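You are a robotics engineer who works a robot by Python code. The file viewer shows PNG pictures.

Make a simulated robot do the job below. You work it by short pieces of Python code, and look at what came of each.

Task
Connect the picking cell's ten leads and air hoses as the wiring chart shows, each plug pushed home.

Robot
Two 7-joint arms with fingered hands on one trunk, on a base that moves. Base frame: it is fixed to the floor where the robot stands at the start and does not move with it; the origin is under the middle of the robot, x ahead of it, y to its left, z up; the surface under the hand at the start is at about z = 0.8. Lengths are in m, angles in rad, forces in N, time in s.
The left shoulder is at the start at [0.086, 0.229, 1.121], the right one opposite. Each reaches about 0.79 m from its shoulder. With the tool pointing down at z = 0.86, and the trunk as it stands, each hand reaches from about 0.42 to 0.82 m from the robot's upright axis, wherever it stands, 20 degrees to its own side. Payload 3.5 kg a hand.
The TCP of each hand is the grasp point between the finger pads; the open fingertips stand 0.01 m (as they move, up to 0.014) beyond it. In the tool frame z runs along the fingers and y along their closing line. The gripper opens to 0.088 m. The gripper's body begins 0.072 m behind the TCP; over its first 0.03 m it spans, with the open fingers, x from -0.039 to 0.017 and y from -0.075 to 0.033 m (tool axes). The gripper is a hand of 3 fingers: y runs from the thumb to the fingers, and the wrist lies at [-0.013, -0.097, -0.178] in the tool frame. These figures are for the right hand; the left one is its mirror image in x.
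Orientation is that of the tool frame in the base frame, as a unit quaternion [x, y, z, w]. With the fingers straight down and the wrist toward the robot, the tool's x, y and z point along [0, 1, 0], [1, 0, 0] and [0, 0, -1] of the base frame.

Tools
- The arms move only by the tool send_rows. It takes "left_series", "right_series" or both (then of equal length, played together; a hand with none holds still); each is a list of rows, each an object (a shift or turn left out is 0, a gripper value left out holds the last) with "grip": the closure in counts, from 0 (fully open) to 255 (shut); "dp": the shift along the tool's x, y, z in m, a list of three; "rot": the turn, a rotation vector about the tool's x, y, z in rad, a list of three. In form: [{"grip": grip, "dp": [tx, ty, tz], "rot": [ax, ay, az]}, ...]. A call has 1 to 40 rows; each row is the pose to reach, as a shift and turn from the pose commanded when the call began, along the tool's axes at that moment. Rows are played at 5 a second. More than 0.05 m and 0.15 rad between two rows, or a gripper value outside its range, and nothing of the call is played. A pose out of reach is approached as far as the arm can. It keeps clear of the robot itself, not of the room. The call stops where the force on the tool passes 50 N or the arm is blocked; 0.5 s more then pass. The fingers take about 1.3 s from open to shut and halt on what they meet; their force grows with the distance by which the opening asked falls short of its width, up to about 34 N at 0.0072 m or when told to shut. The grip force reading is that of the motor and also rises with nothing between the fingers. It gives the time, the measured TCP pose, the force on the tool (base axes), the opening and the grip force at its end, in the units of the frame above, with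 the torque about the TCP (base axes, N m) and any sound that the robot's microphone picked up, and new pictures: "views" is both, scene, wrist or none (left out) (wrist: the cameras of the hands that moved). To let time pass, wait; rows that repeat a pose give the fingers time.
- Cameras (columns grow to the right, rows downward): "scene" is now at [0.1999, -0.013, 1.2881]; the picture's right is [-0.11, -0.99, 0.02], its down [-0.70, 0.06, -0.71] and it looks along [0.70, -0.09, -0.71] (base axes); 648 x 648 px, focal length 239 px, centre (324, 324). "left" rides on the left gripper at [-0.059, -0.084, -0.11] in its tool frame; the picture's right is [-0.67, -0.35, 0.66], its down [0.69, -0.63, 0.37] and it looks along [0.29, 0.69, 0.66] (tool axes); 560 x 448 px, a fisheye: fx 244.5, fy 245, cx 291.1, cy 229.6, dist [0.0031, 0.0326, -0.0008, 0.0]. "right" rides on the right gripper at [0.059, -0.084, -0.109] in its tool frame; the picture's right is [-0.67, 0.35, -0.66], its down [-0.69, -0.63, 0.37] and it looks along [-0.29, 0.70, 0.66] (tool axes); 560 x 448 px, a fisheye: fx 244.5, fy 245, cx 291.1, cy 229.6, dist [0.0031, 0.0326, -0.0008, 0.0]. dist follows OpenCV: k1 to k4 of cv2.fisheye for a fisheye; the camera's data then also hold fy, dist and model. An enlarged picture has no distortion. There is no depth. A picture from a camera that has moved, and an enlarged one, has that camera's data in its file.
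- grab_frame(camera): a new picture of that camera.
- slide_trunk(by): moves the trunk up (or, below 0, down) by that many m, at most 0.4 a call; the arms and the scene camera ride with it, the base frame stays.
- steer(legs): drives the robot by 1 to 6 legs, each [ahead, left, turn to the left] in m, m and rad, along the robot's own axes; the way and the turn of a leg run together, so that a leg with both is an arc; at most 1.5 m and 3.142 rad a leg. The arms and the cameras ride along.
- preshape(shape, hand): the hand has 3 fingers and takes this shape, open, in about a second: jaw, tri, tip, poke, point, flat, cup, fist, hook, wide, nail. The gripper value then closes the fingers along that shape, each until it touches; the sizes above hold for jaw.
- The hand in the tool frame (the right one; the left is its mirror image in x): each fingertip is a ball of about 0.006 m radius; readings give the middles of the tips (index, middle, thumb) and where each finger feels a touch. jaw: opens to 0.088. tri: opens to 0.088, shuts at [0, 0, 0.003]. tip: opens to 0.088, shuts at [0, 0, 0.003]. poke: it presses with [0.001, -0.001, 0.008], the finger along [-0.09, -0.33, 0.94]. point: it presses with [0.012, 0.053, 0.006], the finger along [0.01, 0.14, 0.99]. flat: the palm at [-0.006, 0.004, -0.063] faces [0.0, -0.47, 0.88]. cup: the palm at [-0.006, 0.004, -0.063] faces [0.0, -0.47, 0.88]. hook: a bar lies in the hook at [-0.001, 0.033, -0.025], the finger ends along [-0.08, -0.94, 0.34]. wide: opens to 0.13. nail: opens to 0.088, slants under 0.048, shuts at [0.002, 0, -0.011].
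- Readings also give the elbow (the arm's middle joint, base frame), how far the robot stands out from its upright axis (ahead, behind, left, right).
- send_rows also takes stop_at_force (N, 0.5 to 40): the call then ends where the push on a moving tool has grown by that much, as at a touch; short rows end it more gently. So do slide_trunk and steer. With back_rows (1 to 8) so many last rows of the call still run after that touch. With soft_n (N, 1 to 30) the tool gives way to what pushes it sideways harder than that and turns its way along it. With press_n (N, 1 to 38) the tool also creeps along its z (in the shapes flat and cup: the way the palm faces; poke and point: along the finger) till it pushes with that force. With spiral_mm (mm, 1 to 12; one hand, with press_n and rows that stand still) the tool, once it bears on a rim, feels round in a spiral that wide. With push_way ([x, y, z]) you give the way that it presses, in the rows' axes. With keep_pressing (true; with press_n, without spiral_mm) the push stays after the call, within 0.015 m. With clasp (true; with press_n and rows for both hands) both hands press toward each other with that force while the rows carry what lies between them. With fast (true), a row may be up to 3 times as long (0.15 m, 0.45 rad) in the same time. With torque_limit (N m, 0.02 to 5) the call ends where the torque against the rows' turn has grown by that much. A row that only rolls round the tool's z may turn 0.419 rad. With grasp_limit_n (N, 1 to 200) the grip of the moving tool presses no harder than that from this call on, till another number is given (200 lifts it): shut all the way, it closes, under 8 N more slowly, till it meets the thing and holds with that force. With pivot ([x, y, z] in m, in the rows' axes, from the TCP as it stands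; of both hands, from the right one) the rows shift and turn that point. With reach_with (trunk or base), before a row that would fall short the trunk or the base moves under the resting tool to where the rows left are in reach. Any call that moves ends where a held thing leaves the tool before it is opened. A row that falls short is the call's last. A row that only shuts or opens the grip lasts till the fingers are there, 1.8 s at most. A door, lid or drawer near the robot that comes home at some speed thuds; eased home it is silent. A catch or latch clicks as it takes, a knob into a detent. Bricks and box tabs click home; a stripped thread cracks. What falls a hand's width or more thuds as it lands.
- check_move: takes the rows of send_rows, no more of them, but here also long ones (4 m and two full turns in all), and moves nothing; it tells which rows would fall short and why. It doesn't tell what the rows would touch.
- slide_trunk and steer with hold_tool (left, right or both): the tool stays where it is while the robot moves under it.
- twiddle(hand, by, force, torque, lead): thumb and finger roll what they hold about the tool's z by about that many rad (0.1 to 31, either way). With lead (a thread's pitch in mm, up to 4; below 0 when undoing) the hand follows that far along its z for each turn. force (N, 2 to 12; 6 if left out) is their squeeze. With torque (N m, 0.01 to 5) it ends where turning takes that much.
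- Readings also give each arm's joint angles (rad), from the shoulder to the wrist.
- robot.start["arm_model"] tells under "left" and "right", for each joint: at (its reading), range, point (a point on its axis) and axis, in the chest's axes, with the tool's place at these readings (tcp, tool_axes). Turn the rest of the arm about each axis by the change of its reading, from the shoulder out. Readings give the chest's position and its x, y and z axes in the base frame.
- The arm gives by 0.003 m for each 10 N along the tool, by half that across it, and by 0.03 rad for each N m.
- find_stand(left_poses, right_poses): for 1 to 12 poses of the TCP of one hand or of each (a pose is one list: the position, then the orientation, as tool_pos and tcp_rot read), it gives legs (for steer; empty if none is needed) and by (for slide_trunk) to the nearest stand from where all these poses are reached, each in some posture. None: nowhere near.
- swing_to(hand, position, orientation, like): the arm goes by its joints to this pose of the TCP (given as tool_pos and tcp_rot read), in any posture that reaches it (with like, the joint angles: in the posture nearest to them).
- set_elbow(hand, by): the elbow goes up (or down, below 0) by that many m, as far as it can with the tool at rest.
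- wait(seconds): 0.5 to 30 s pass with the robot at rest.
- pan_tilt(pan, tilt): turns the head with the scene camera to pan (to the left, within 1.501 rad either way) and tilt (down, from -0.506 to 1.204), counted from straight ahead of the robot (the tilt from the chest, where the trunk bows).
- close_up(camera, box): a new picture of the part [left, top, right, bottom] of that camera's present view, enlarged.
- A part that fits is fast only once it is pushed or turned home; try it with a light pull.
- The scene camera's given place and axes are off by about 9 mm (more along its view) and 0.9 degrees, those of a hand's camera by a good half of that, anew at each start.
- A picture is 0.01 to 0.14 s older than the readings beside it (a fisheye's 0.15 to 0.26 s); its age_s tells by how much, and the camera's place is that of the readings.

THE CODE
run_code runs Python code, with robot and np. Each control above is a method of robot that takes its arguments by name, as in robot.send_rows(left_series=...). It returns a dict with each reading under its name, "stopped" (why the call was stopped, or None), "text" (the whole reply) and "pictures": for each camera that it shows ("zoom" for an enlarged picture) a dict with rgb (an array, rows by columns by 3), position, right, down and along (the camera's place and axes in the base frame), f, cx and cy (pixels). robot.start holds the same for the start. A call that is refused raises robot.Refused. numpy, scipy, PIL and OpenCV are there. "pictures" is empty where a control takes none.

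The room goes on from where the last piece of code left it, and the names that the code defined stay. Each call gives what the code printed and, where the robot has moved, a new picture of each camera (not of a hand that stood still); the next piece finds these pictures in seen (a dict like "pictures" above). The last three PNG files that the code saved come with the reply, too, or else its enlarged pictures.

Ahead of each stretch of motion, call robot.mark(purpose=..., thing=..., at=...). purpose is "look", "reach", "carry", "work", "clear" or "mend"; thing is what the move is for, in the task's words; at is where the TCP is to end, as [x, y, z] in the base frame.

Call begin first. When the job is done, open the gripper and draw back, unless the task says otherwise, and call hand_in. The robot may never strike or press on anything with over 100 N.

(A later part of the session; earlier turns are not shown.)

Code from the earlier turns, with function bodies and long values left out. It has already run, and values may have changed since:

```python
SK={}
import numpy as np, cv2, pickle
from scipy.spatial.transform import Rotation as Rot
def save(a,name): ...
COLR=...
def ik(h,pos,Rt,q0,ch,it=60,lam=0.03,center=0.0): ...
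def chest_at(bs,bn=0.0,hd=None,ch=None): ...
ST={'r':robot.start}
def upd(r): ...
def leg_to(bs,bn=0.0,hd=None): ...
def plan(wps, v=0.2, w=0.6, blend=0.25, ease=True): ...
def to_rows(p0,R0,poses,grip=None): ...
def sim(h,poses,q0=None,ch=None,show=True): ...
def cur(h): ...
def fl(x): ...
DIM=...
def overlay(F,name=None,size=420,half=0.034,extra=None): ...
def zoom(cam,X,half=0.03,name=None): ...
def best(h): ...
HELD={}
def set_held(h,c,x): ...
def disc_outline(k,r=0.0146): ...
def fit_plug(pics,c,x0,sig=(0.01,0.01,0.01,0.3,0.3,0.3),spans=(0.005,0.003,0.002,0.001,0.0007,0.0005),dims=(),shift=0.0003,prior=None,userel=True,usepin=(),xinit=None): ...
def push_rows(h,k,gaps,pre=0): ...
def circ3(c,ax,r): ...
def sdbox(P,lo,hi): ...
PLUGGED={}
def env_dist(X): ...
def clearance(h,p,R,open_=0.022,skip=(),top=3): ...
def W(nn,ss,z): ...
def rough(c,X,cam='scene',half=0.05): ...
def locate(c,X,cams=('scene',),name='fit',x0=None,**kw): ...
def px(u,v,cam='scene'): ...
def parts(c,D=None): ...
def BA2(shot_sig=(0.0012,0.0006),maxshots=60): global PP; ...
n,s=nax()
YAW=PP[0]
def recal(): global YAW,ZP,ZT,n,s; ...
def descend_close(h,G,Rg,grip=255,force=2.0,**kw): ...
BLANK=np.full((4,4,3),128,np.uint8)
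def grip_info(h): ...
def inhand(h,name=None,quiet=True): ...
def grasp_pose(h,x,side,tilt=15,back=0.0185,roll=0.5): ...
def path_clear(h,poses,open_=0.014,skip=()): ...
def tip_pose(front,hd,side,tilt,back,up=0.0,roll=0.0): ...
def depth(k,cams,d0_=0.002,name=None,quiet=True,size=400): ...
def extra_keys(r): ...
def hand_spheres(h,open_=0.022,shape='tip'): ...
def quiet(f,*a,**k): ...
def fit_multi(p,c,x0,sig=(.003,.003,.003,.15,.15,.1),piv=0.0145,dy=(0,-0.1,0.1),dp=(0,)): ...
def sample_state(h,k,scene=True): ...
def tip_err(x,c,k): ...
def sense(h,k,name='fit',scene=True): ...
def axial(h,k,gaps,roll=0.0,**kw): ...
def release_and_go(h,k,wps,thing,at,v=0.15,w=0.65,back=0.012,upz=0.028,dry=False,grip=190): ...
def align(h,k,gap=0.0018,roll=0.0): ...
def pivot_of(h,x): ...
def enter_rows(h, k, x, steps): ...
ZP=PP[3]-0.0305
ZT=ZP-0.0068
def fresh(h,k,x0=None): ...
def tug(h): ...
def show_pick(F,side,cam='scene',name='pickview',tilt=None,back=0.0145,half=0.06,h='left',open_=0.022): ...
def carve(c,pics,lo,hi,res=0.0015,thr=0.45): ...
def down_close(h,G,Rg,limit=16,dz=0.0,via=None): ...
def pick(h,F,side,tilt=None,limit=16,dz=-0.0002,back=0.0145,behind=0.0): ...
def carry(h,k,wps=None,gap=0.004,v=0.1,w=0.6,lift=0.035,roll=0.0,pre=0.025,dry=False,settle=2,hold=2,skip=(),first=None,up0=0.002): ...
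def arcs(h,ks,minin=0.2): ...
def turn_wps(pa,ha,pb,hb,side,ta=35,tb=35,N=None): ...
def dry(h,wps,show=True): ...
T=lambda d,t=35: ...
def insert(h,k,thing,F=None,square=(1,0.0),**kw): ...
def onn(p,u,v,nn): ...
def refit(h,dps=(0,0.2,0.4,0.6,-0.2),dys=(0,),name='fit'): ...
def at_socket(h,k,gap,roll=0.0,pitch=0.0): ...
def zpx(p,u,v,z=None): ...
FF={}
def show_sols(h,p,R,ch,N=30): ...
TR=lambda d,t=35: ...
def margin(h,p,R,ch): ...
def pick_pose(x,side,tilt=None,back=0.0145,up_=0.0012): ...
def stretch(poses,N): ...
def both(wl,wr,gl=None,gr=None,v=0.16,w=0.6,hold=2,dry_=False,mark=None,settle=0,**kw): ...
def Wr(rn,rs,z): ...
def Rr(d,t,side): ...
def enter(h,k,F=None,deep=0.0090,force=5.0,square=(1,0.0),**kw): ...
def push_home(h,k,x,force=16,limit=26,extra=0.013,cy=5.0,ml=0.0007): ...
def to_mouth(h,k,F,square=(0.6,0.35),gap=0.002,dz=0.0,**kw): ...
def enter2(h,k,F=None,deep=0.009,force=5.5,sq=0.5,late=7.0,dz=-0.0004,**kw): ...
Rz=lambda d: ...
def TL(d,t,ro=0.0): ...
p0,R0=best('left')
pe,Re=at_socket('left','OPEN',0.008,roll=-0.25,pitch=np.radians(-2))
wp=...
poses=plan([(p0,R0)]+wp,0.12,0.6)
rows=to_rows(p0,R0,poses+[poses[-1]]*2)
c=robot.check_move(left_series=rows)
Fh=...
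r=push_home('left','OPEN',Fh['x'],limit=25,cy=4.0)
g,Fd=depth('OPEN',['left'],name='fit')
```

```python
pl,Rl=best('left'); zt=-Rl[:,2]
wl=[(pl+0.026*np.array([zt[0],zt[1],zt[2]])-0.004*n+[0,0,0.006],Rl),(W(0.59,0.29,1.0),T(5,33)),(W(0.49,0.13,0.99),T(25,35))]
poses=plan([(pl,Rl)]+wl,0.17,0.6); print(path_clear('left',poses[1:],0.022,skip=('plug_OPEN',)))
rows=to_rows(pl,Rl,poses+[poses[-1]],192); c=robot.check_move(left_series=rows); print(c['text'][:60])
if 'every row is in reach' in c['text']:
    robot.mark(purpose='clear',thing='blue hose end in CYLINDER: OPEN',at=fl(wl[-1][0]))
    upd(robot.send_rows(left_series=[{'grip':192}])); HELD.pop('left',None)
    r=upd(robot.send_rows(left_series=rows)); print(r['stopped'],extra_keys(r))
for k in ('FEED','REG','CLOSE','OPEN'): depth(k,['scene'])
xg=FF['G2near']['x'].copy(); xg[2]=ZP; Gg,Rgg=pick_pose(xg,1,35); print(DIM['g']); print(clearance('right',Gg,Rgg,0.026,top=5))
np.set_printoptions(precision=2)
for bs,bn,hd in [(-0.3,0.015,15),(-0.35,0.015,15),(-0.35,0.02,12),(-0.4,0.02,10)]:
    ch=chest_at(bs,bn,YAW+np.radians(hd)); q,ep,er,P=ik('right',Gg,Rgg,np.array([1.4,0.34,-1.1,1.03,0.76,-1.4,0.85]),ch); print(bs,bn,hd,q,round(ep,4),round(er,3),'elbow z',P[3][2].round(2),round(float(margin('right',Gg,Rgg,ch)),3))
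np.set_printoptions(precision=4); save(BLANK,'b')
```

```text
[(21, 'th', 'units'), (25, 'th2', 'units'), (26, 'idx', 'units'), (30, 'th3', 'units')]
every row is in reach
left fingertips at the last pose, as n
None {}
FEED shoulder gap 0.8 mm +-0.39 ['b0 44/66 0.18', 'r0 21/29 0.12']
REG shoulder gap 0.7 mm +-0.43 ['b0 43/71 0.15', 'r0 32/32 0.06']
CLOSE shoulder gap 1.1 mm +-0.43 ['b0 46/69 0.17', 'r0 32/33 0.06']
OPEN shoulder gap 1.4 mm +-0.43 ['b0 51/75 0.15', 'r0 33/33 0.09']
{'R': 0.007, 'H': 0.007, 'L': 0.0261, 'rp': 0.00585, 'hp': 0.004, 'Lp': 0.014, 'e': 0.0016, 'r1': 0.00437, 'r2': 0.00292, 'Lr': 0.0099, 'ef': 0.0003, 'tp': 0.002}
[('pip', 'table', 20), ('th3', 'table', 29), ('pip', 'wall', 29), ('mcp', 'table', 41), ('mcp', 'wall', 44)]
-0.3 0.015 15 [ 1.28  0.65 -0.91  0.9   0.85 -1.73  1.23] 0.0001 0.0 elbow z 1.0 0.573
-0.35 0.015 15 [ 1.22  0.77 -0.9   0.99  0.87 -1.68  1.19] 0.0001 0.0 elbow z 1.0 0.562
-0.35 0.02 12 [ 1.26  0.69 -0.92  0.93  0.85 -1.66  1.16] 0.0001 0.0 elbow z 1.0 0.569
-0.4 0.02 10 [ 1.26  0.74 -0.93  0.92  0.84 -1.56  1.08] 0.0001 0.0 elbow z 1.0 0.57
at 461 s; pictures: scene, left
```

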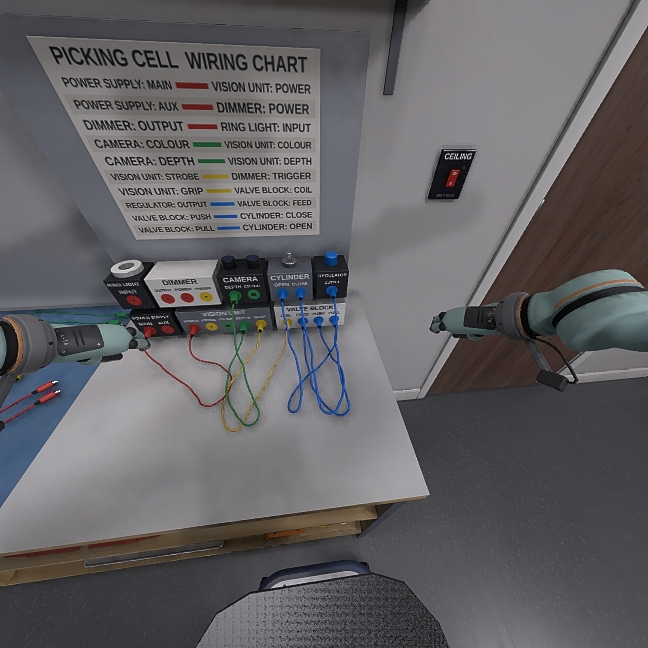

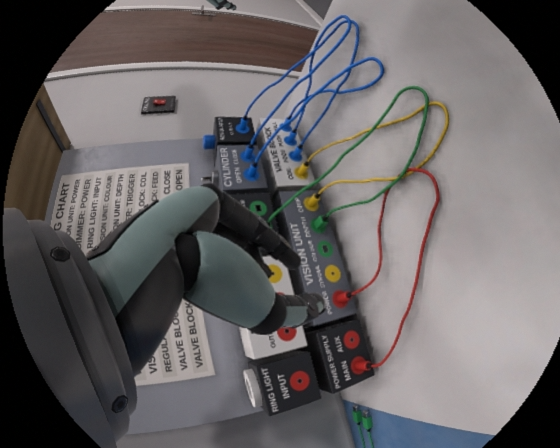

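```python
def depth2(k,cams,name=None,size=330):
    c=COLR[k]; pics=[quiet(zoom,cm,SK[k]-0.014*n,0.028) for cm in cams]; Fs=[]
    for g in (0.0,0.002):
        Fs.append(fit_plug(pics,c,np.r_[SK[k]-g*n,YAW,0,0],sig=(.004,.004,.004,.05,.05,.02),spans=(0.002,0.0015,0.001,0.0007,0.0005),shift=0.0002,
                   prior=lambda x:np.r_[(x[:3]-SK[k])@s/0.0003,(x[2]-SK[k][2])/0.0003]))
    F=max(Fs,key=lambda F:F['score']); g=-(F['x'][:3]-SK[k])@n
    print(k,'gap %.1f mm  yaw %.1f pitch %.1f'%(g*1000,np.degrees(F['x'][3]-YAW),np.degrees(F['x'][4])),F['inl'])
    return g,F,overlay(F,size=size,half=0.028,extra=[disc_outline(k)])
ims=[depth2(k,['scene','left'])[2] for k in ('OPEN','CLOSE','REG','FEED','PUSH','PULL')]
save(np.vstack(ims[:3]),'a'); save(np.vstack(ims[3:]),'b')
```

```text
OPEN gap 0.7 mm  yaw -1.6 pitch 1.6 ['b0 52/75 0.13', 'r0 33/33 0.08', 'b1 57/72 0.06', 'r1 39/39 0.11']
CLOSE gap 0.4 mm  yaw -2.0 pitch 1.0 ['b0 54/68 0.10', 'r0 33/33 0.06', 'b1 48/62 0.06', 'r1 32/32 0.07']
REG gap 0.4 mm  yaw -1.5 pitch 0.3 ['b0 50/71 0.12', 'r0 33/33 0.09', 'b1 42/46 0.06', 'r1 37/39 0.08']
FEED gap 0.1 mm  yaw -1.2 pitch -0.4 ['b0 41/63 0.15', 'r0 21/29 0.16', 'b1 45/53 0.07', 'r1 38/38 0.11']
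PUSH gap 0.8 mm  yaw -1.0 pitch -1.3 ['b0 43/59 0.19', 'r0 37/37 0.08', 'b1 51/60 0.08', 'r1 38/39 0.10']
PULL gap 0.1 mm  yaw -1.5 pitch 0.4 ['b0 29/49 0.20', 'r0 21/21 0.05', 'b1 38/47 0.11', 'r1 25/32 0.07']
at 461 s; pictures: a.png, b.png
```

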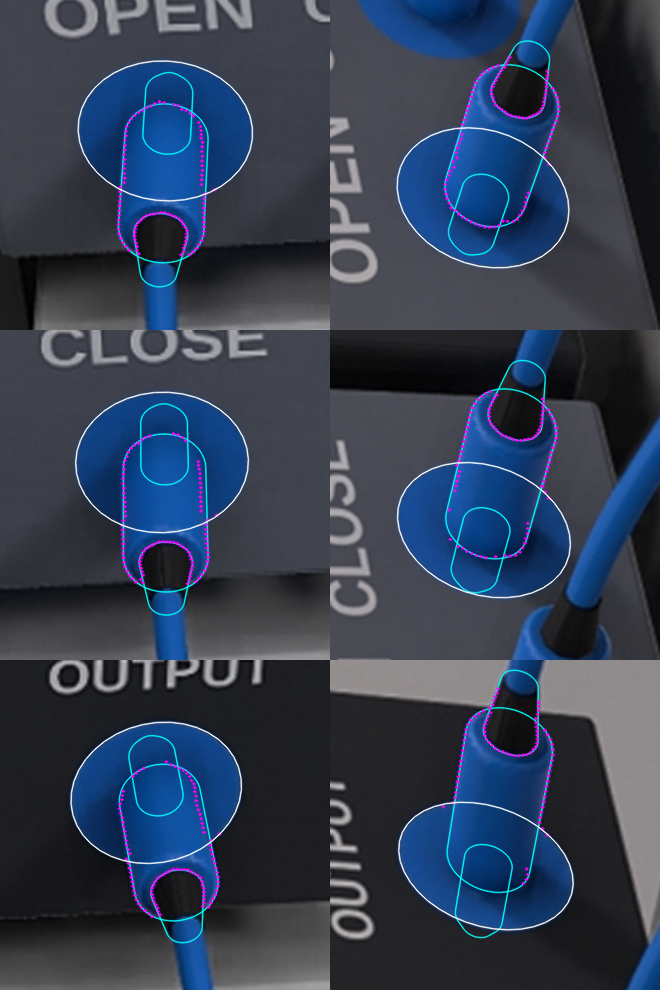

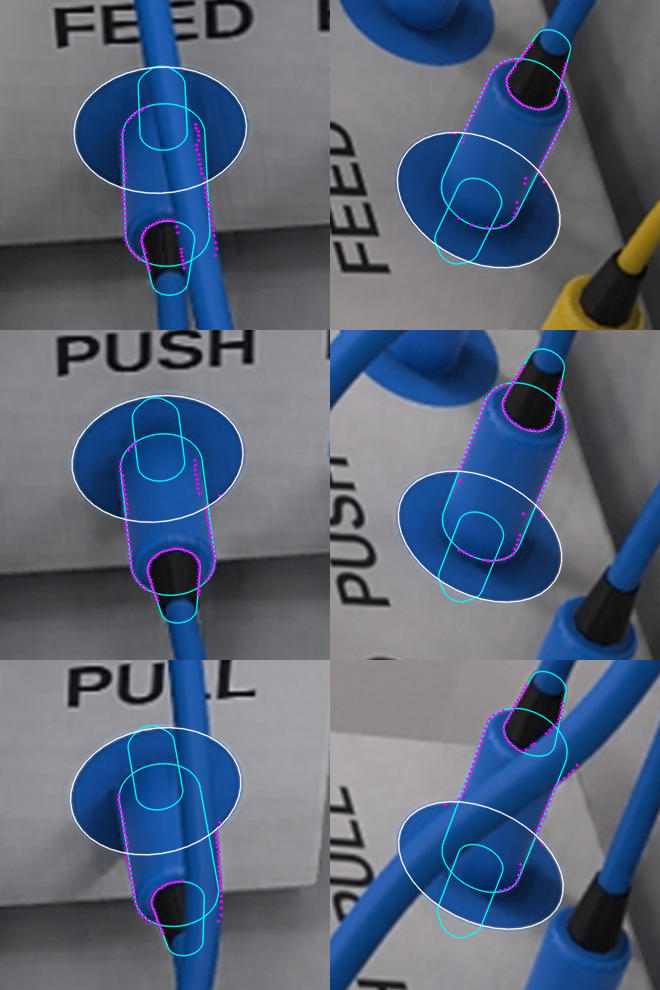

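```python
robot.mark(purpose='reach',thing='second green lead (CAMERA: COLOUR to VISION UNIT: COLOUR)',at=fl(W(0.55,-0.17,0.98)))
r=upd(robot.steer(legs=[leg_to(-0.35,0.018,YAW+np.radians(13))])); print(r['stopped'],r['robot x, y, heading'],extra_keys(r))
x,y,h0=r['robot x, y, heading']; print(np.array([x,y,0])@n,np.array([x,y,0])@s,np.degrees(h0-YAW),r['right_joint angles'])
pw=quiet(zoom,'right',W(0.74,-0.2,ZP),0.14); save(pw['rgb'],'a')
pz=quiet(zoom,'scene',W(0.7,-0.25,ZP),0.22); save(pz['rgb'],'b')
```

```text
stopped in leg 1: the robot was blocked (the scanner: something stands in the base's way); the commanded pose is now the measured one [0.0448, 0.0822, -0.013] {'stops so far': 1}
0.031226965602845807 -0.08825393259928242 8.36072510458077 [2.154, 1.81, -1.997, 2.316, 1.391, -0.613, -0.012]
at 468 s; pictures: scene, right, left, a.png, b.png
```

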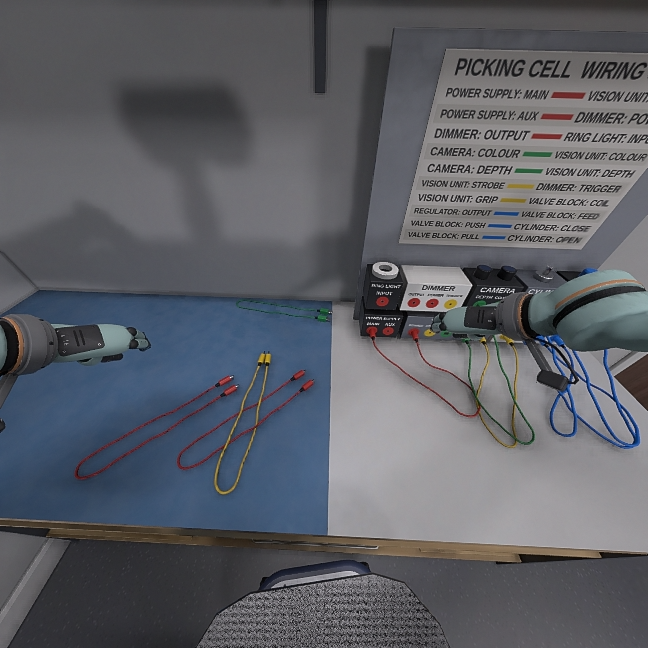

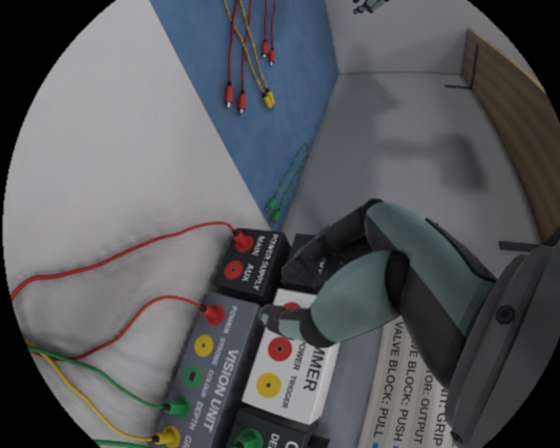

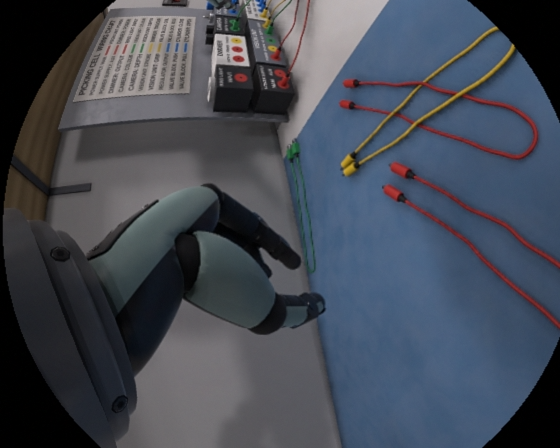

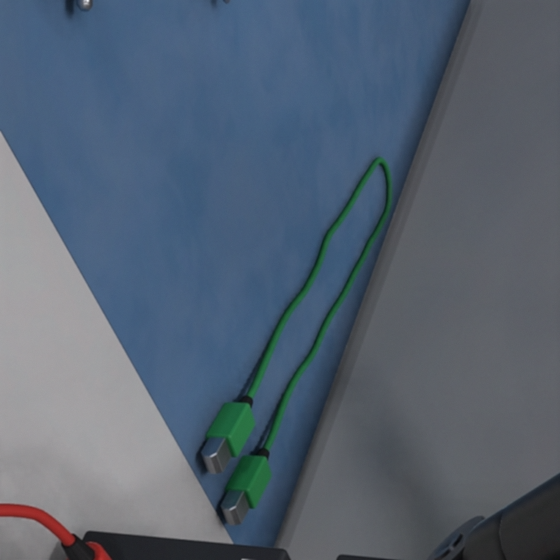

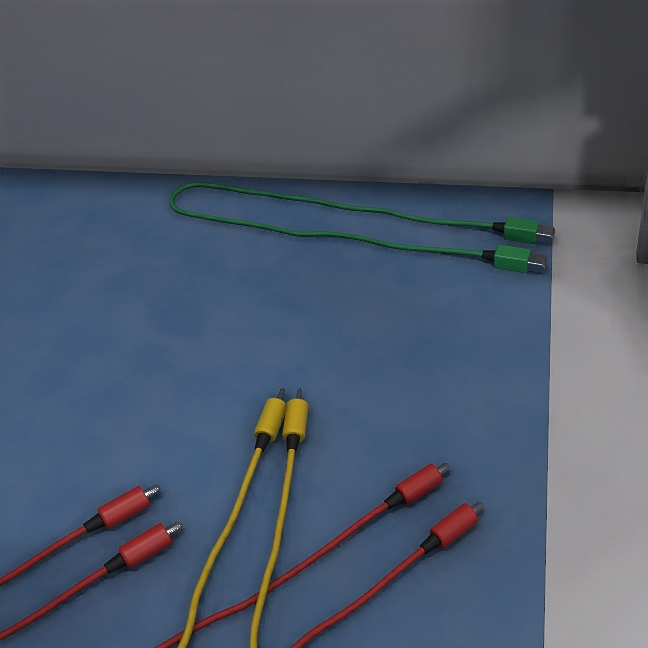

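```python
def legs_to(pts):
    x,y,h0=ST['r']['robot x, y, heading']; out=[]
    for bs,bn,hd in pts:
        T_=bs*s+bn*n; hd=YAW+np.radians(hd); th=hd-h0; d=Rot.from_rotvec([0,0,-(h0+th/2)]).apply([T_[0]-x,T_[1]-y,0])/np.sinc(th/2/np.pi)
        out.append([float(d[0]),float(d[1]),float(th)]); x,y,h0=T_[0],T_[1],hd
    return out
r=upd(robot.steer(legs=legs_to([(-0.22,0.0,8.4),(-0.38,0.002,14)]))); print(r['stopped'],r['robot x, y, heading'],extra_keys(r))
x,y,h0=r['robot x, y, heading']; print(np.array([x,y,0])@n,np.array([x,y,0])@s,np.degrees(h0-YAW),r['right_joint angles'])
Fg=locate('g',None,('right',),x0=xg,name='fit')
```

```text
None [0.0638, 0.373, 0.086] {'stops so far': 1}
0.003967254502185762 -0.37839622208964363 14.033007276375919 [2.154, 1.808, -1.997, 2.316, 1.391, -0.613, -0.012]
front [ 0.7808 -0.0055  0.8063] hd,pitch,roll [-108.9    0.4   -0.4] sd [0.61 0.31 0.43] [0.5 0.3 1. ] inl ['b0 62/62 0.02', 'r0 20/29 0.02'] sh [[-0.2, -0.0]]
  n 0.772 s -0.118 hd rel -99.8
at 471 s; pictures: scene, right, left, fit.png
```

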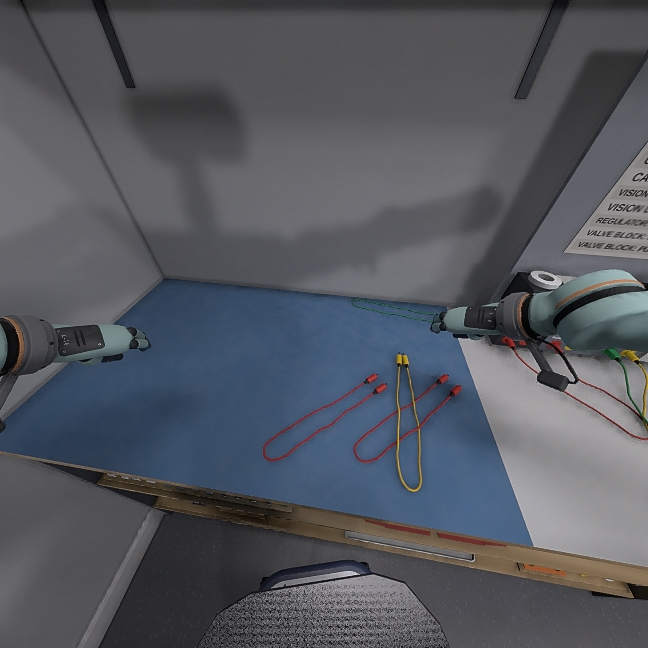

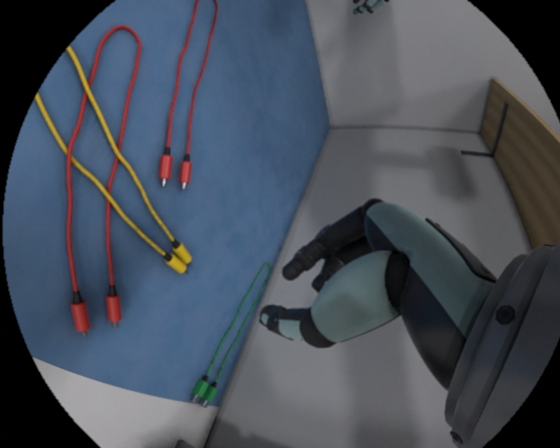

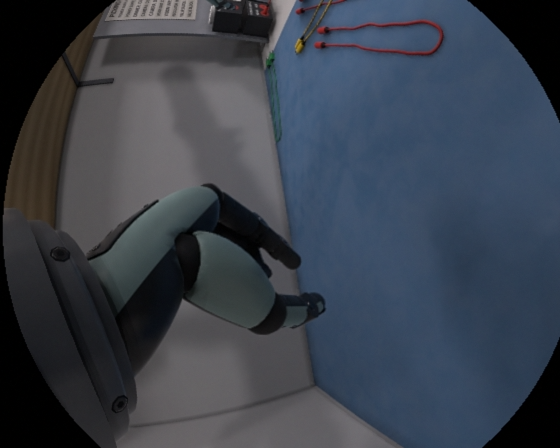

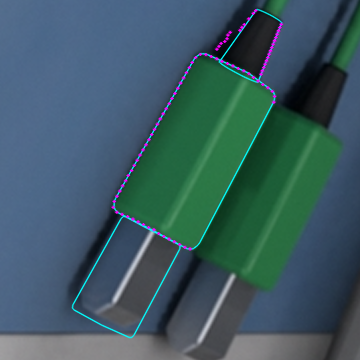

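```python
xg=Fg['x'].copy(); xg[2]=ZP; xg[4:]=0; Gg,Rgg=pick_pose(xg,1,35); p0,R0=best('right')
wr=[(W(0.68,-0.165,0.91),TR(-75,35)),(Gg+[0,0,0.05]-0.008*n,Rgg),(Gg+[0,0,0.018],Rgg)]
poses=plan([(p0,R0)]+wr,0.15,0.55); print(len(poses),path_clear('right',poses,0.024)); sim('right',poses+[(Gg,Rgg)]); okk=dry('right',poses+[(Gg,Rgg)])
if okk:
    robot.mark(purpose='reach',thing='end of the second green lead',at=fl(Gg))
    r=upd(robot.send_rows(right_series=to_rows(p0,R0,poses+[poses[-1]]*2,195))); print(r['stopped'],r['right_width'])
    Fg=locate('g',None,('right',),x0=xg,name='fit')
    Fg2=locate('g',None,('right',),x0=np.r_[W(0.803,-0.114,ZP),xg[3:]],name='b')
```

```text
18 [(26, 'pip', 'wall'), (38, 'pip', 'table'), (39, 'mcp', 'wall'), (43, 'dip', 'wall')]
0 [ 2.07  1.79 -1.93  2.31  1.35 -0.62  0.04] elb [ 0.27 -0.12  1.2 ] 0.0 0.0
4 [ 1.84  1.65 -1.73  2.21  1.08 -0.93  0.69] elb [ 0.31 -0.11  1.19] 0.0 0.0
8 [ 1.71  1.46 -1.63  2.    1.13 -1.29  1.1 ] elb [ 0.36 -0.08  1.17] 0.0 0.0
12 [ 1.62  1.2  -1.58  1.57  1.25 -1.52  1.33] elb [ 0.41 -0.03  1.13] 0.0 0.0
16 [ 1.51  0.84 -1.51  0.86  1.25 -1.46  1.25] elb [0.46 0.05 1.07] 0.0 0.0
18 [ 1.47  0.79 -1.49  0.78  1.2  -1.41  1.22] elb [0.46 0.06 1.05] 0.0 0.0
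every row is in reach
None 0.0205
front [ 0.7777 -0.008   0.805 ] hd,pitch,roll [-108.7    0.    -0.1] sd [0.27 0.29 0.28] [0.2 0.2 0.4] inl ['b0 74/77 0.02', 'r0 26/30 0.06'] sh [[-0.4, -0.0]]
  n 0.769 s -0.115 hd rel -99.6
front [ 0.81   -0.0191  0.805 ] hd,pitch,roll [-108.8    0.1   -0.4] sd [0.28 0.32 0.28] [0.2 0.2 0.4] inl ['b0 75/79 0.03', 'r0 36/37 0.04'] sh [[-0.4, -0.0]]
  n 0.803 s -0.109 hd rel -99.7
at 475 s; pictures: scene, right, fit.png, b.png
```

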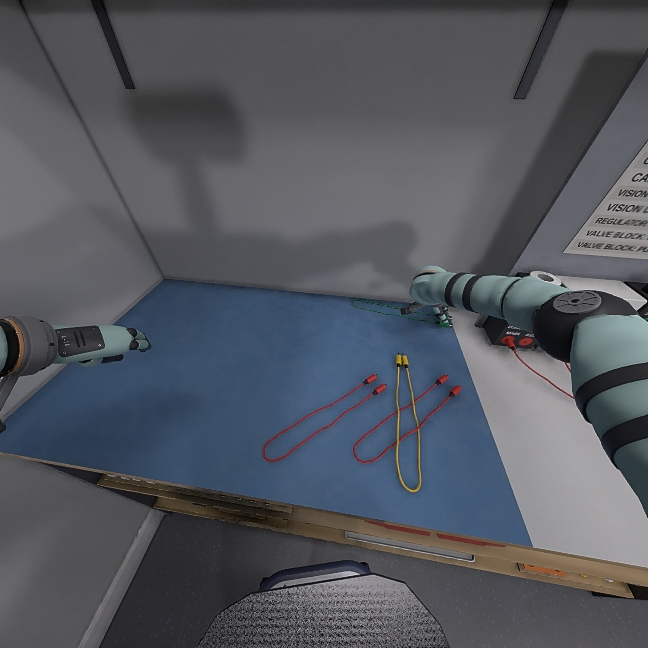

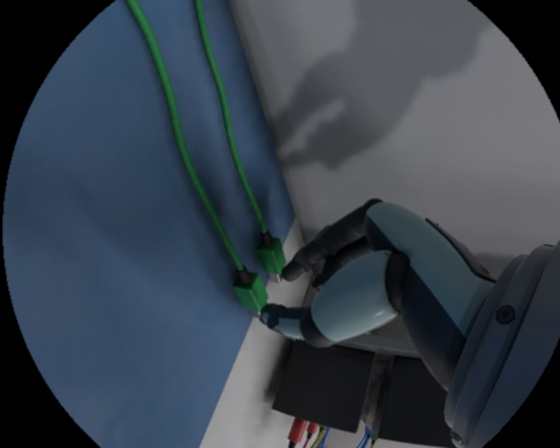

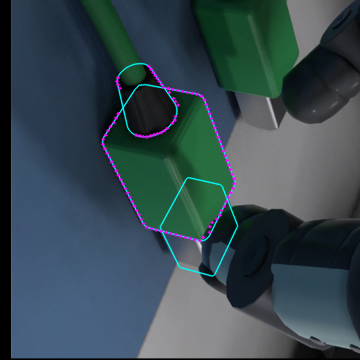

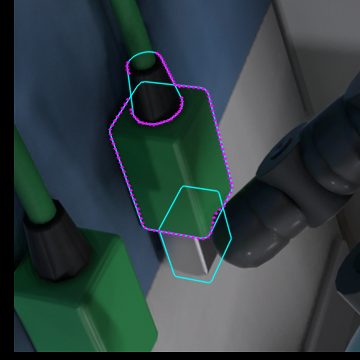

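```python
ok=pick('right',Fg,1,tilt=35,limit=12,dz=0.0); print(ok)
```

```text
moved [2.  0.7 2.1] [ 2.8 -0.3 -4.3] ['b0 46/46 0.01', 'r0 21/26 0.07'] tcp err [0.3 0.1 1.4]
gf 11.9 w 0.011 F [-0.2, 0.4, 1.9]
   idx tip [-14.4  10.6   0.2] touch [-13.4   8.1  -1.3]
   mid tip [-35.7  -6.1  43.4] touch None
   th tip [-14.4  -9.9   0.5] touch [-14.4  -6.4   1.7]
True
at 478 s; pictures: scene, right, fit.png
```

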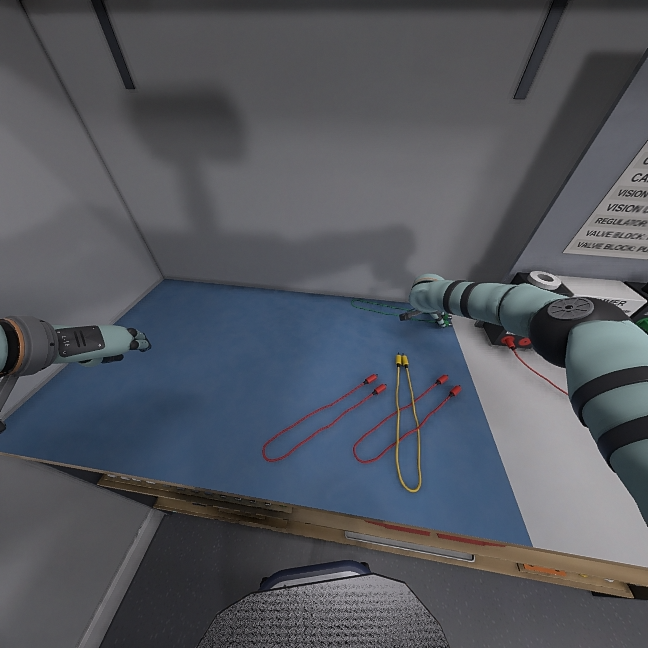

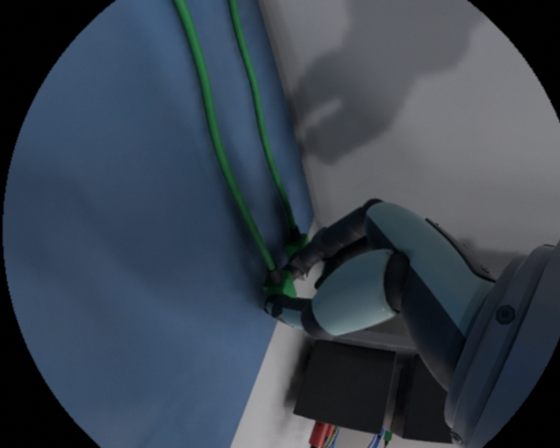

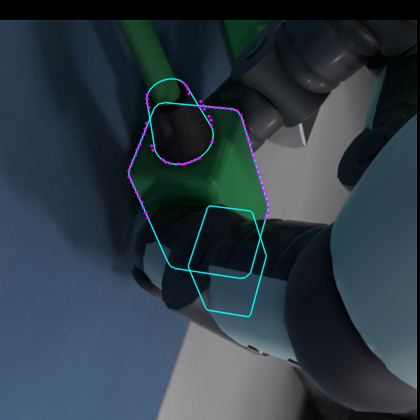

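```python
p0,R0=best('right'); pe=W(0.51,0.0,0.96)
wps=[(p0+[0,0,0.006],R0),(p0+[0,0,0.04]-0.004*n,R0),(W(0.68,-0.115,0.94),TR(-88,42)),(W(0.58,-0.06,0.975),TR(-66,46)),(pe,TR(-50,44))]
poses=[wps[0]]+plan([(p0,R0)]+wps,0.12,0.5); print(len(poses),path_clear('right',poses[4:],0.014))
rows=to_rows(p0,R0,poses+[poses[-1]]*2); c=robot.check_move(right_series=rows); print(c['text'][:200]); sim('right',poses)
if 'every row is in reach' in c['text']:
    robot.mark(purpose='carry',thing='green lead to CAMERA: COLOUR',at=fl(pe))
    r=upd(robot.send_rows(right_series=rows)); print(r['stopped'],extra_keys(r)); Fh=refit('right',dps=(0,0.25)); grip_info('right')
    pz=quiet(zoom,'scene',W(0.66,-0.18,ZP),0.22); save(pz['rgb'],'b')
```

```text
19 [(58, 'pip', 'wall'), (69, 'idx', 'board'), (69, 'mcp', 'wall'), (74, 'dip', 'board')]
every row is in reach
right fingertips at the last pose, as now bent (base frame): [[0.513, -0.076, 0.958], [0.487, -0.06, 0.998], [0.496, -0.087, 0.96]]
0 [ 1.61  0.8  -1.87  0.83  1.43 -1.28  1.29] elb [0.47 0.06 1.09] 0.0 0.0
4 [ 1.65  1.01 -1.71  1.18  1.36 -1.51  1.37] elb [0.45 0.01 1.12] 0.0 0.0
8 [ 1.71  1.31 -1.63  1.71  1.34 -1.74  1.42] elb [ 0.39 -0.05  1.16] 0.0 0.0
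12 [ 1.63  1.73 -1.54  2.19  1.15 -1.57  1.18] elb [ 0.29 -0.12  1.18] 0.0 0.0
16 [ 1.47  2.21 -1.56  2.42  0.83 -0.91  0.77] elb [ 0.15 -0.13  1.21] 0.0 0.0
18 [ 1.41  2.32 -1.58  2.43  0.75 -0.69  0.66] elb [ 0.12 -0.12  1.22] 0.0 0.0
None {'stops so far': 1}
yaw -54.7 pitch 12.4 roll 1.0 lean in hand 31.9 ['b0 42/43 0.02', 'r0 36/39 0.07']
gf 11.7 w 0.0115 F [0.5, -0.7, 0.0]
   idx tip [-14.9  10.4   0.1] touch [-14.4   7.9  -0.3]
   mid tip [-33.5  -4.2  49.7] touch None
   th tip [-14.4 -10.7   0.1] touch [-15.3  -6.2   0.6]
at 482 s; pictures: scene, right, fit.png, b.png
```

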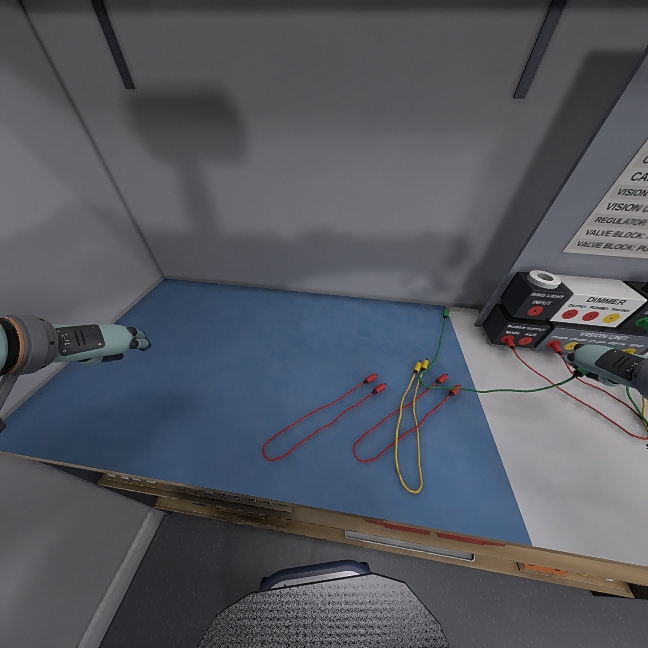

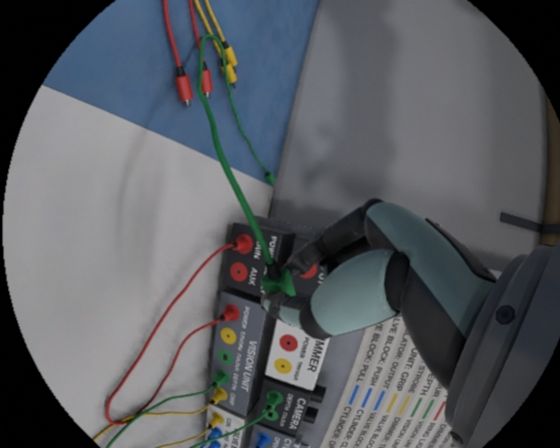

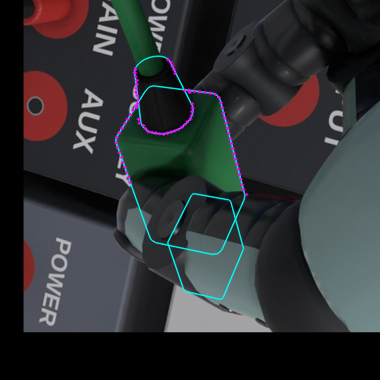

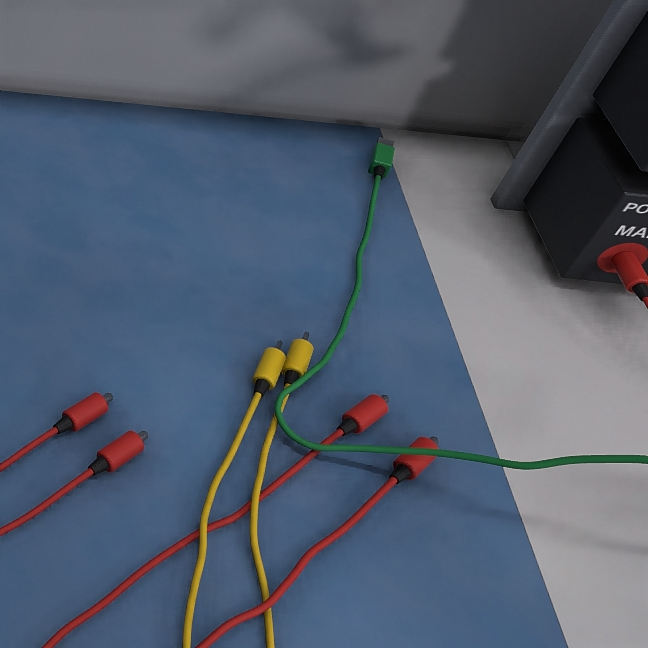

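```python
Fg2=locate('g',zpx(pz,383,155),('scene',),name='fit',dims=())
for nm,uv in dict(kink=(282,405),y1=(270,365),y2=(299,355),r1=(365,412),r2=(415,458),corner=(561,278),boardc=(497,205)).items():
    A=zpx(pz,*uv,z=ZT+0.003); print(nm,round(A@n,3),round(A@s,3))
```

```text
front [ 0.8347 -0.0268  0.8069] hd,pitch,roll [-27.7  -0.4  -0.4] sd [0.89 0.67 0.66] [0.2 0.3 0.6] inl ['b0 54/79 0.07', 'r0 35/42 0.08'] sh [[-0.0, 0.1]]
  n 0.828 s -0.106 hd rel -18.6
kink 0.545 -0.219
y1 0.574 -0.222
y2 0.585 -0.202
r1 0.547 -0.169
r2 0.519 -0.146
corner 0.68 -0.01
boardc 0.749 -0.032
at 482 s; pictures: fit.png
```

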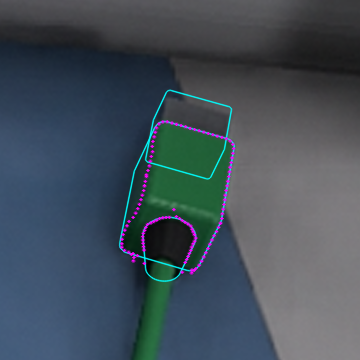

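```python
p0=cur('right')[0]; x,y,h0=ST['r']['robot x, y, heading']; d=p0-[x,y,0]; rn,rs=d@[np.cos(h0),np.sin(h0),0],d@[np.sin(h0),-np.cos(h0),0]; print('rel',rn,rs)
robot.mark(purpose='carry',thing='green lead to CAMERA: COLOUR',at=fl(W(rn,rs-0.36,0.96)))
r=upd(robot.steer(legs=legs_to([(-0.36,-0.005,-2)]))); print(r['stopped'],r['robot x, y, heading'],extra_keys(r)); p0=cur('right')[0]; print(p0@n,p0@s)
pz=quiet(zoom,'scene',W(0.62,-0.08,ZP),0.26); save(pz['rgb'],'b'); grip_info('right')
```

```text
rel 0.3990000925462228 0.4886777426362957
None [0.0482, 0.3563, -0.194] {'stops so far': 1}
0.37778968754489956 0.14362312482579956
gf 12.3 w 0.0099 F [0.9, 0.1, -0.2]
   idx tip [-12.9  10.4   0.8] touch [-14.8   8.1   0.8]
   mid tip [-33.9  -4.3  50.1] touch None
   th tip [-13.7  -9.7   1.7] touch [-12.6  -6.7   1.7]
at 485 s; pictures: scene, right, left, b.png
```

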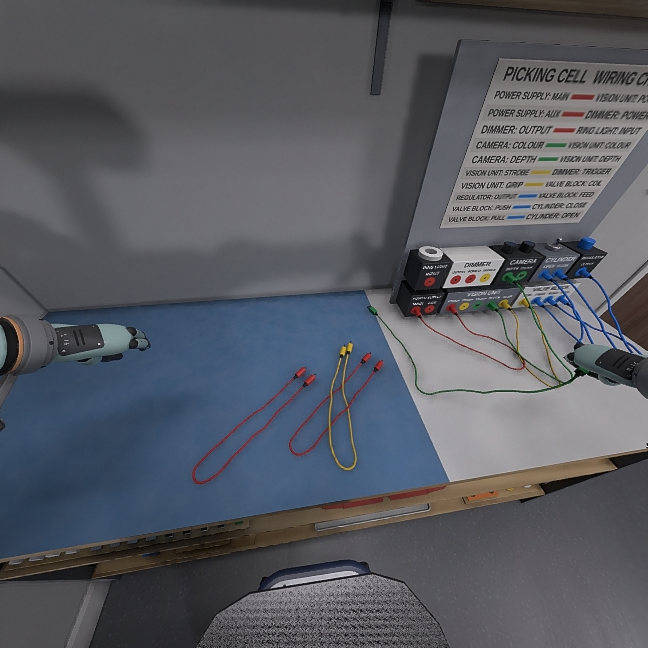

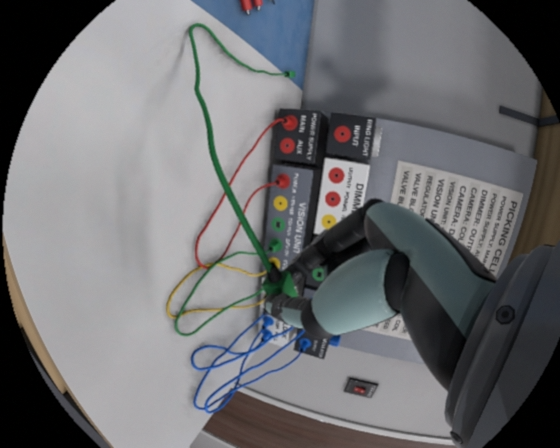

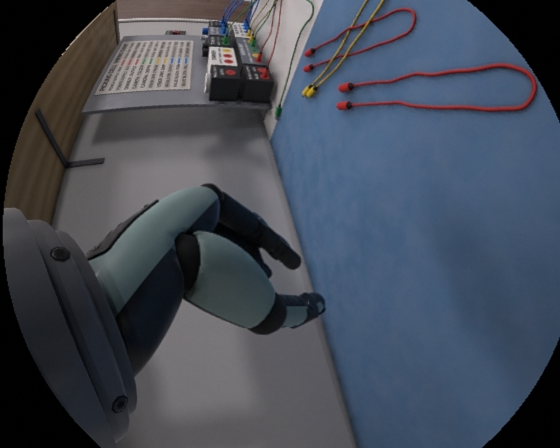

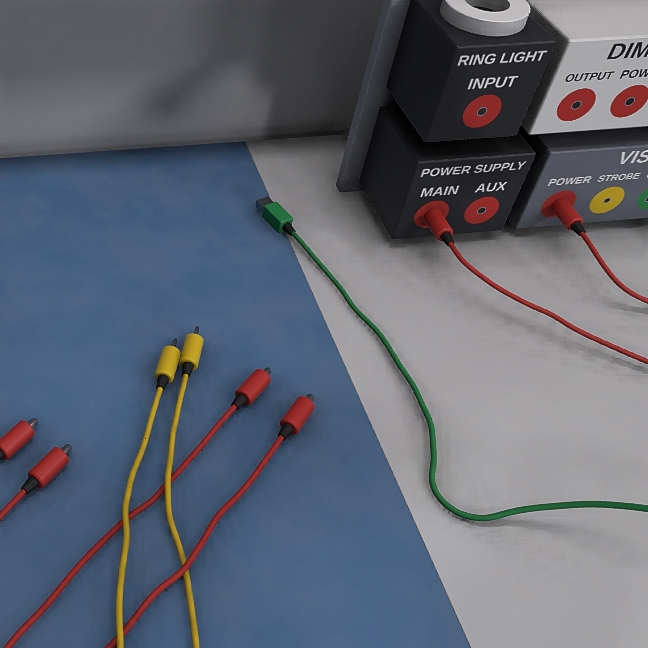

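```python
p0,R0=best('right'); pe=W(0.51,0.26,0.965)
poses=plan([(p0,R0),(pe,TR(-35,42))],0.12,0.5); rows=to_rows(p0,R0,poses); c=robot.check_move(right_series=rows); print(c['text'][:100]); sim('right',poses)
if 'every row is in reach' in c['text']:
    robot.mark(purpose='carry',thing='green lead to CAMERA: COLOUR',at=fl(pe))
    r=upd(robot.send_rows(right_series=rows)); print(r['stopped'])
    pz=quiet(zoom,'scene',W(0.62,-0.0,ZP),0.26); save(pz['rgb'],'b'); print(r['right_joint angles'])
```

```text
fix r172 [-0.7 -0.4  0.6  0.   0.1  1. ] ['D_OUT', 'D_POW', 'RING', 'D_TRIG', 'AUX', 'MAIN', 'V_POW'] rms 0.21
every row is in reach
right fingertips at the last pose, as now bent (base frame): [[0.471, -0.331, 
0 [ 1.99  2.37 -2.01  2.39  0.95 -0.84  0.34] elb [-0.05 -0.15  1.16] 0.0 0.0
4 [ 1.61  2.17 -1.74  1.97  1.63 -0.33 -0.62] elb [ 0.   -0.16  1.19] 0.0 0.001
8 [ 2.11  1.93 -2.26  1.43  2.83 -0.62 -1.82] elb [ 0.07 -0.18  1.18] 0.006 0.02
9 [ 1.49  1.9  -1.62  1.41  2.83 -0.65 -1.78] elb [ 0.08 -0.18  1.18] 0.007 0.037
None
[0.162, 1.834, -0.22, 1.339, -0.712, 0.735, 1.031]
at 490 s; pictures: scene, right, b.png
```

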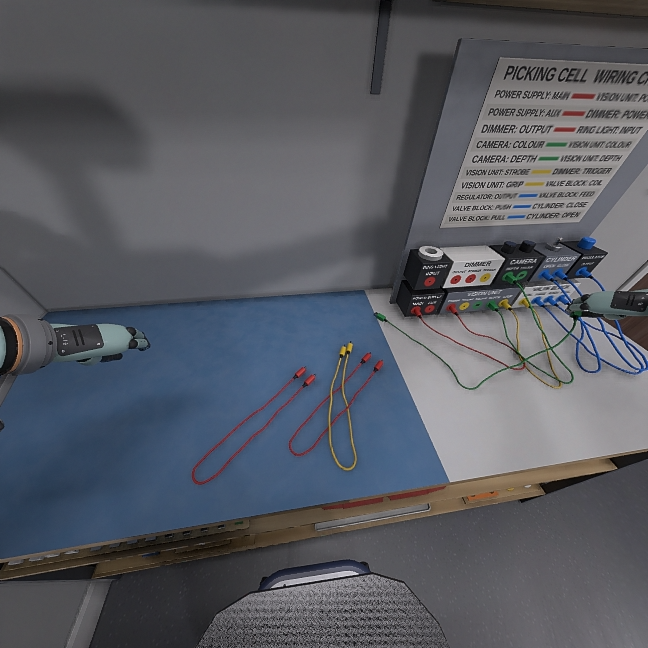

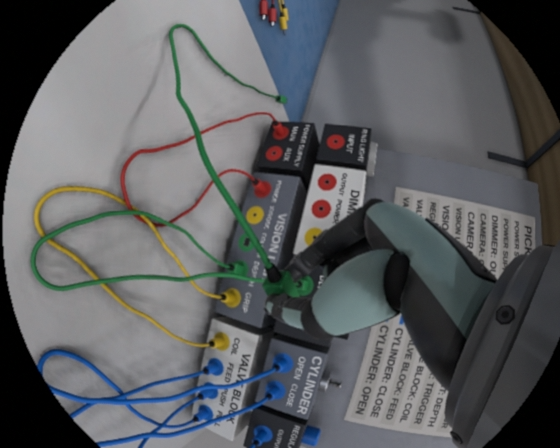

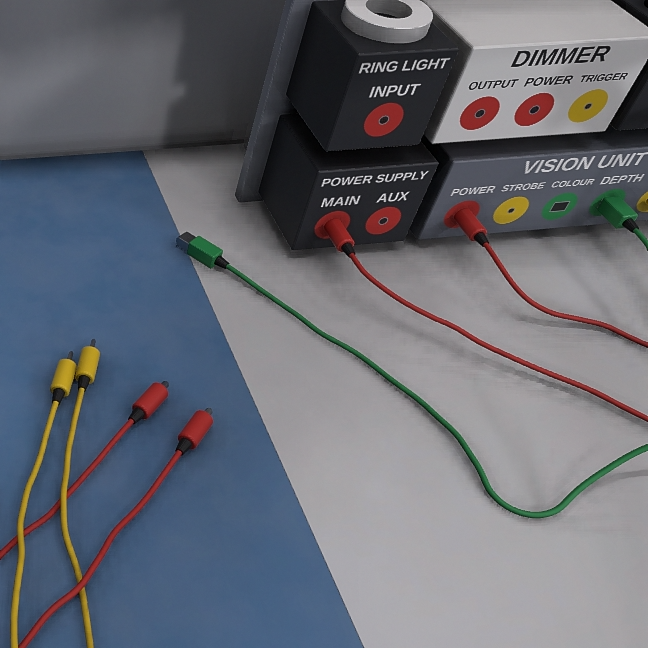

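```python
Fg2=locate('g',zpx(pz,205,251),('scene',),name='fit',dims=())
np.set_printoptions(precision=2)
p0,R0=cur('right'); q=np.array(ST['r']['right_joint angles'])
for bs in np.linspace(-0.36,0.17,12):
    q,ep,er,P=ik('right',p0,R0,q,chest_at(bs)); print(round(bs,2),q,round(ep,4),round(er,3),P[3][2].round(2))
pe,Re=at_socket('right','C_COL',0.005); sim('right',plan([(p0,R0),(pe,Re)]),q0=q,ch=chest_at(0.17))
xg2=Fg2['x'].copy(); xg2[2]=ZP; G_,R_=pick_pose(xg2,-1,35); print(clearance('left',G_,R_,0.024,top=4))
for bs in (0.1,0.14,0.17,0.2):
    print(bs,round(float(margin('left',G_,R_,chest_at(bs))),3),round(float(margin('left',*tip_pose(SK['V_COL'],YAW,-1,35,0.0145),chest_at(bs))),3))
np.set_printoptions(precision=4)
```

```text
front [ 0.7287 -0.0223  0.8062] hd,pitch,roll [24.7 -0.9 -0.6] sd [0.71 0.53 0.61] [0.4 0.4 0.9] inl ['b0 76/78 0.11', 'r0 46/46 0.04'] sh [[-0.0, 0.2]]
  n 0.723 s -0.093 hd rel 33.8
-0.36 [-0.04  2.03 -0.32  1.35 -0.09  0.68  0.64] 0.0002 0.0 1.2
-0.31 [ 0.12  2.14 -0.5   1.58  0.12  0.5   0.6 ] 0.0002 0.0 1.23
-0.26 [ 0.18  2.19 -0.52  1.76  0.22  0.33  0.63] 0.0002 0.0 1.25
-0.22 [ 0.18  2.22 -0.46  1.92  0.28  0.16  0.7 ] 0.0001 0.0 1.26
-0.17 [ 0.11  2.25 -0.33  2.04  0.35 -0.01  0.77] 0.0002 0.0 1.26
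-0.12 [-0.02  2.28 -0.13  2.14  0.43 -0.18  0.85] 0.0001 0.0 1.27
-0.07 [-0.18  2.33  0.1   2.21  0.51 -0.34  0.94] 0.0001 0.0 1.27
-0.02 [-0.32  2.41  0.32  2.25  0.57 -0.49  1.07] 0.0 0.0 1.28
0.03 [-0.42  2.54  0.48  2.26  0.64 -0.61  1.2 ] 0.0001 0.0 1.29
0.07 [-0.69  2.54  0.86  2.24  0.88 -0.84  1.08] 0.0001 0.0 1.26
0.12 [-1.12  2.54  1.39  2.21  1.03 -1.13  0.95] 0.0087 0.016 1.2
0.17 [-1.12  2.54  1.43  2.24  1.05 -1.11  0.94] 0.0417 0.077 1.21
0 [-1.12  2.54  1.42  2.21  1.04 -1.05  0.9 ] elb [ 0.17 -0.63  1.21] 0.04 0.072
4 [-1.12  2.54  1.28  1.78  1.76 -0.37 -0.5 ] elb [ 0.17 -0.63  1.2 ] 0.049 0.053
7 [-1.12  2.54  1.22  1.6   2.69 -0.48 -1.52] elb [ 0.17 -0.63  1.2 ] 0.085 0.101
[('pip', 'units', 16), ('mcp', 'units', 20), ('pip', 'table', 20), ('palm', 'units', 25)]
0.1 0.524 0.586
0.14 0.523 0.569
0.17 0.525 0.559
0.2 0.528 0.55
at 490 s; pictures: fit.png
```

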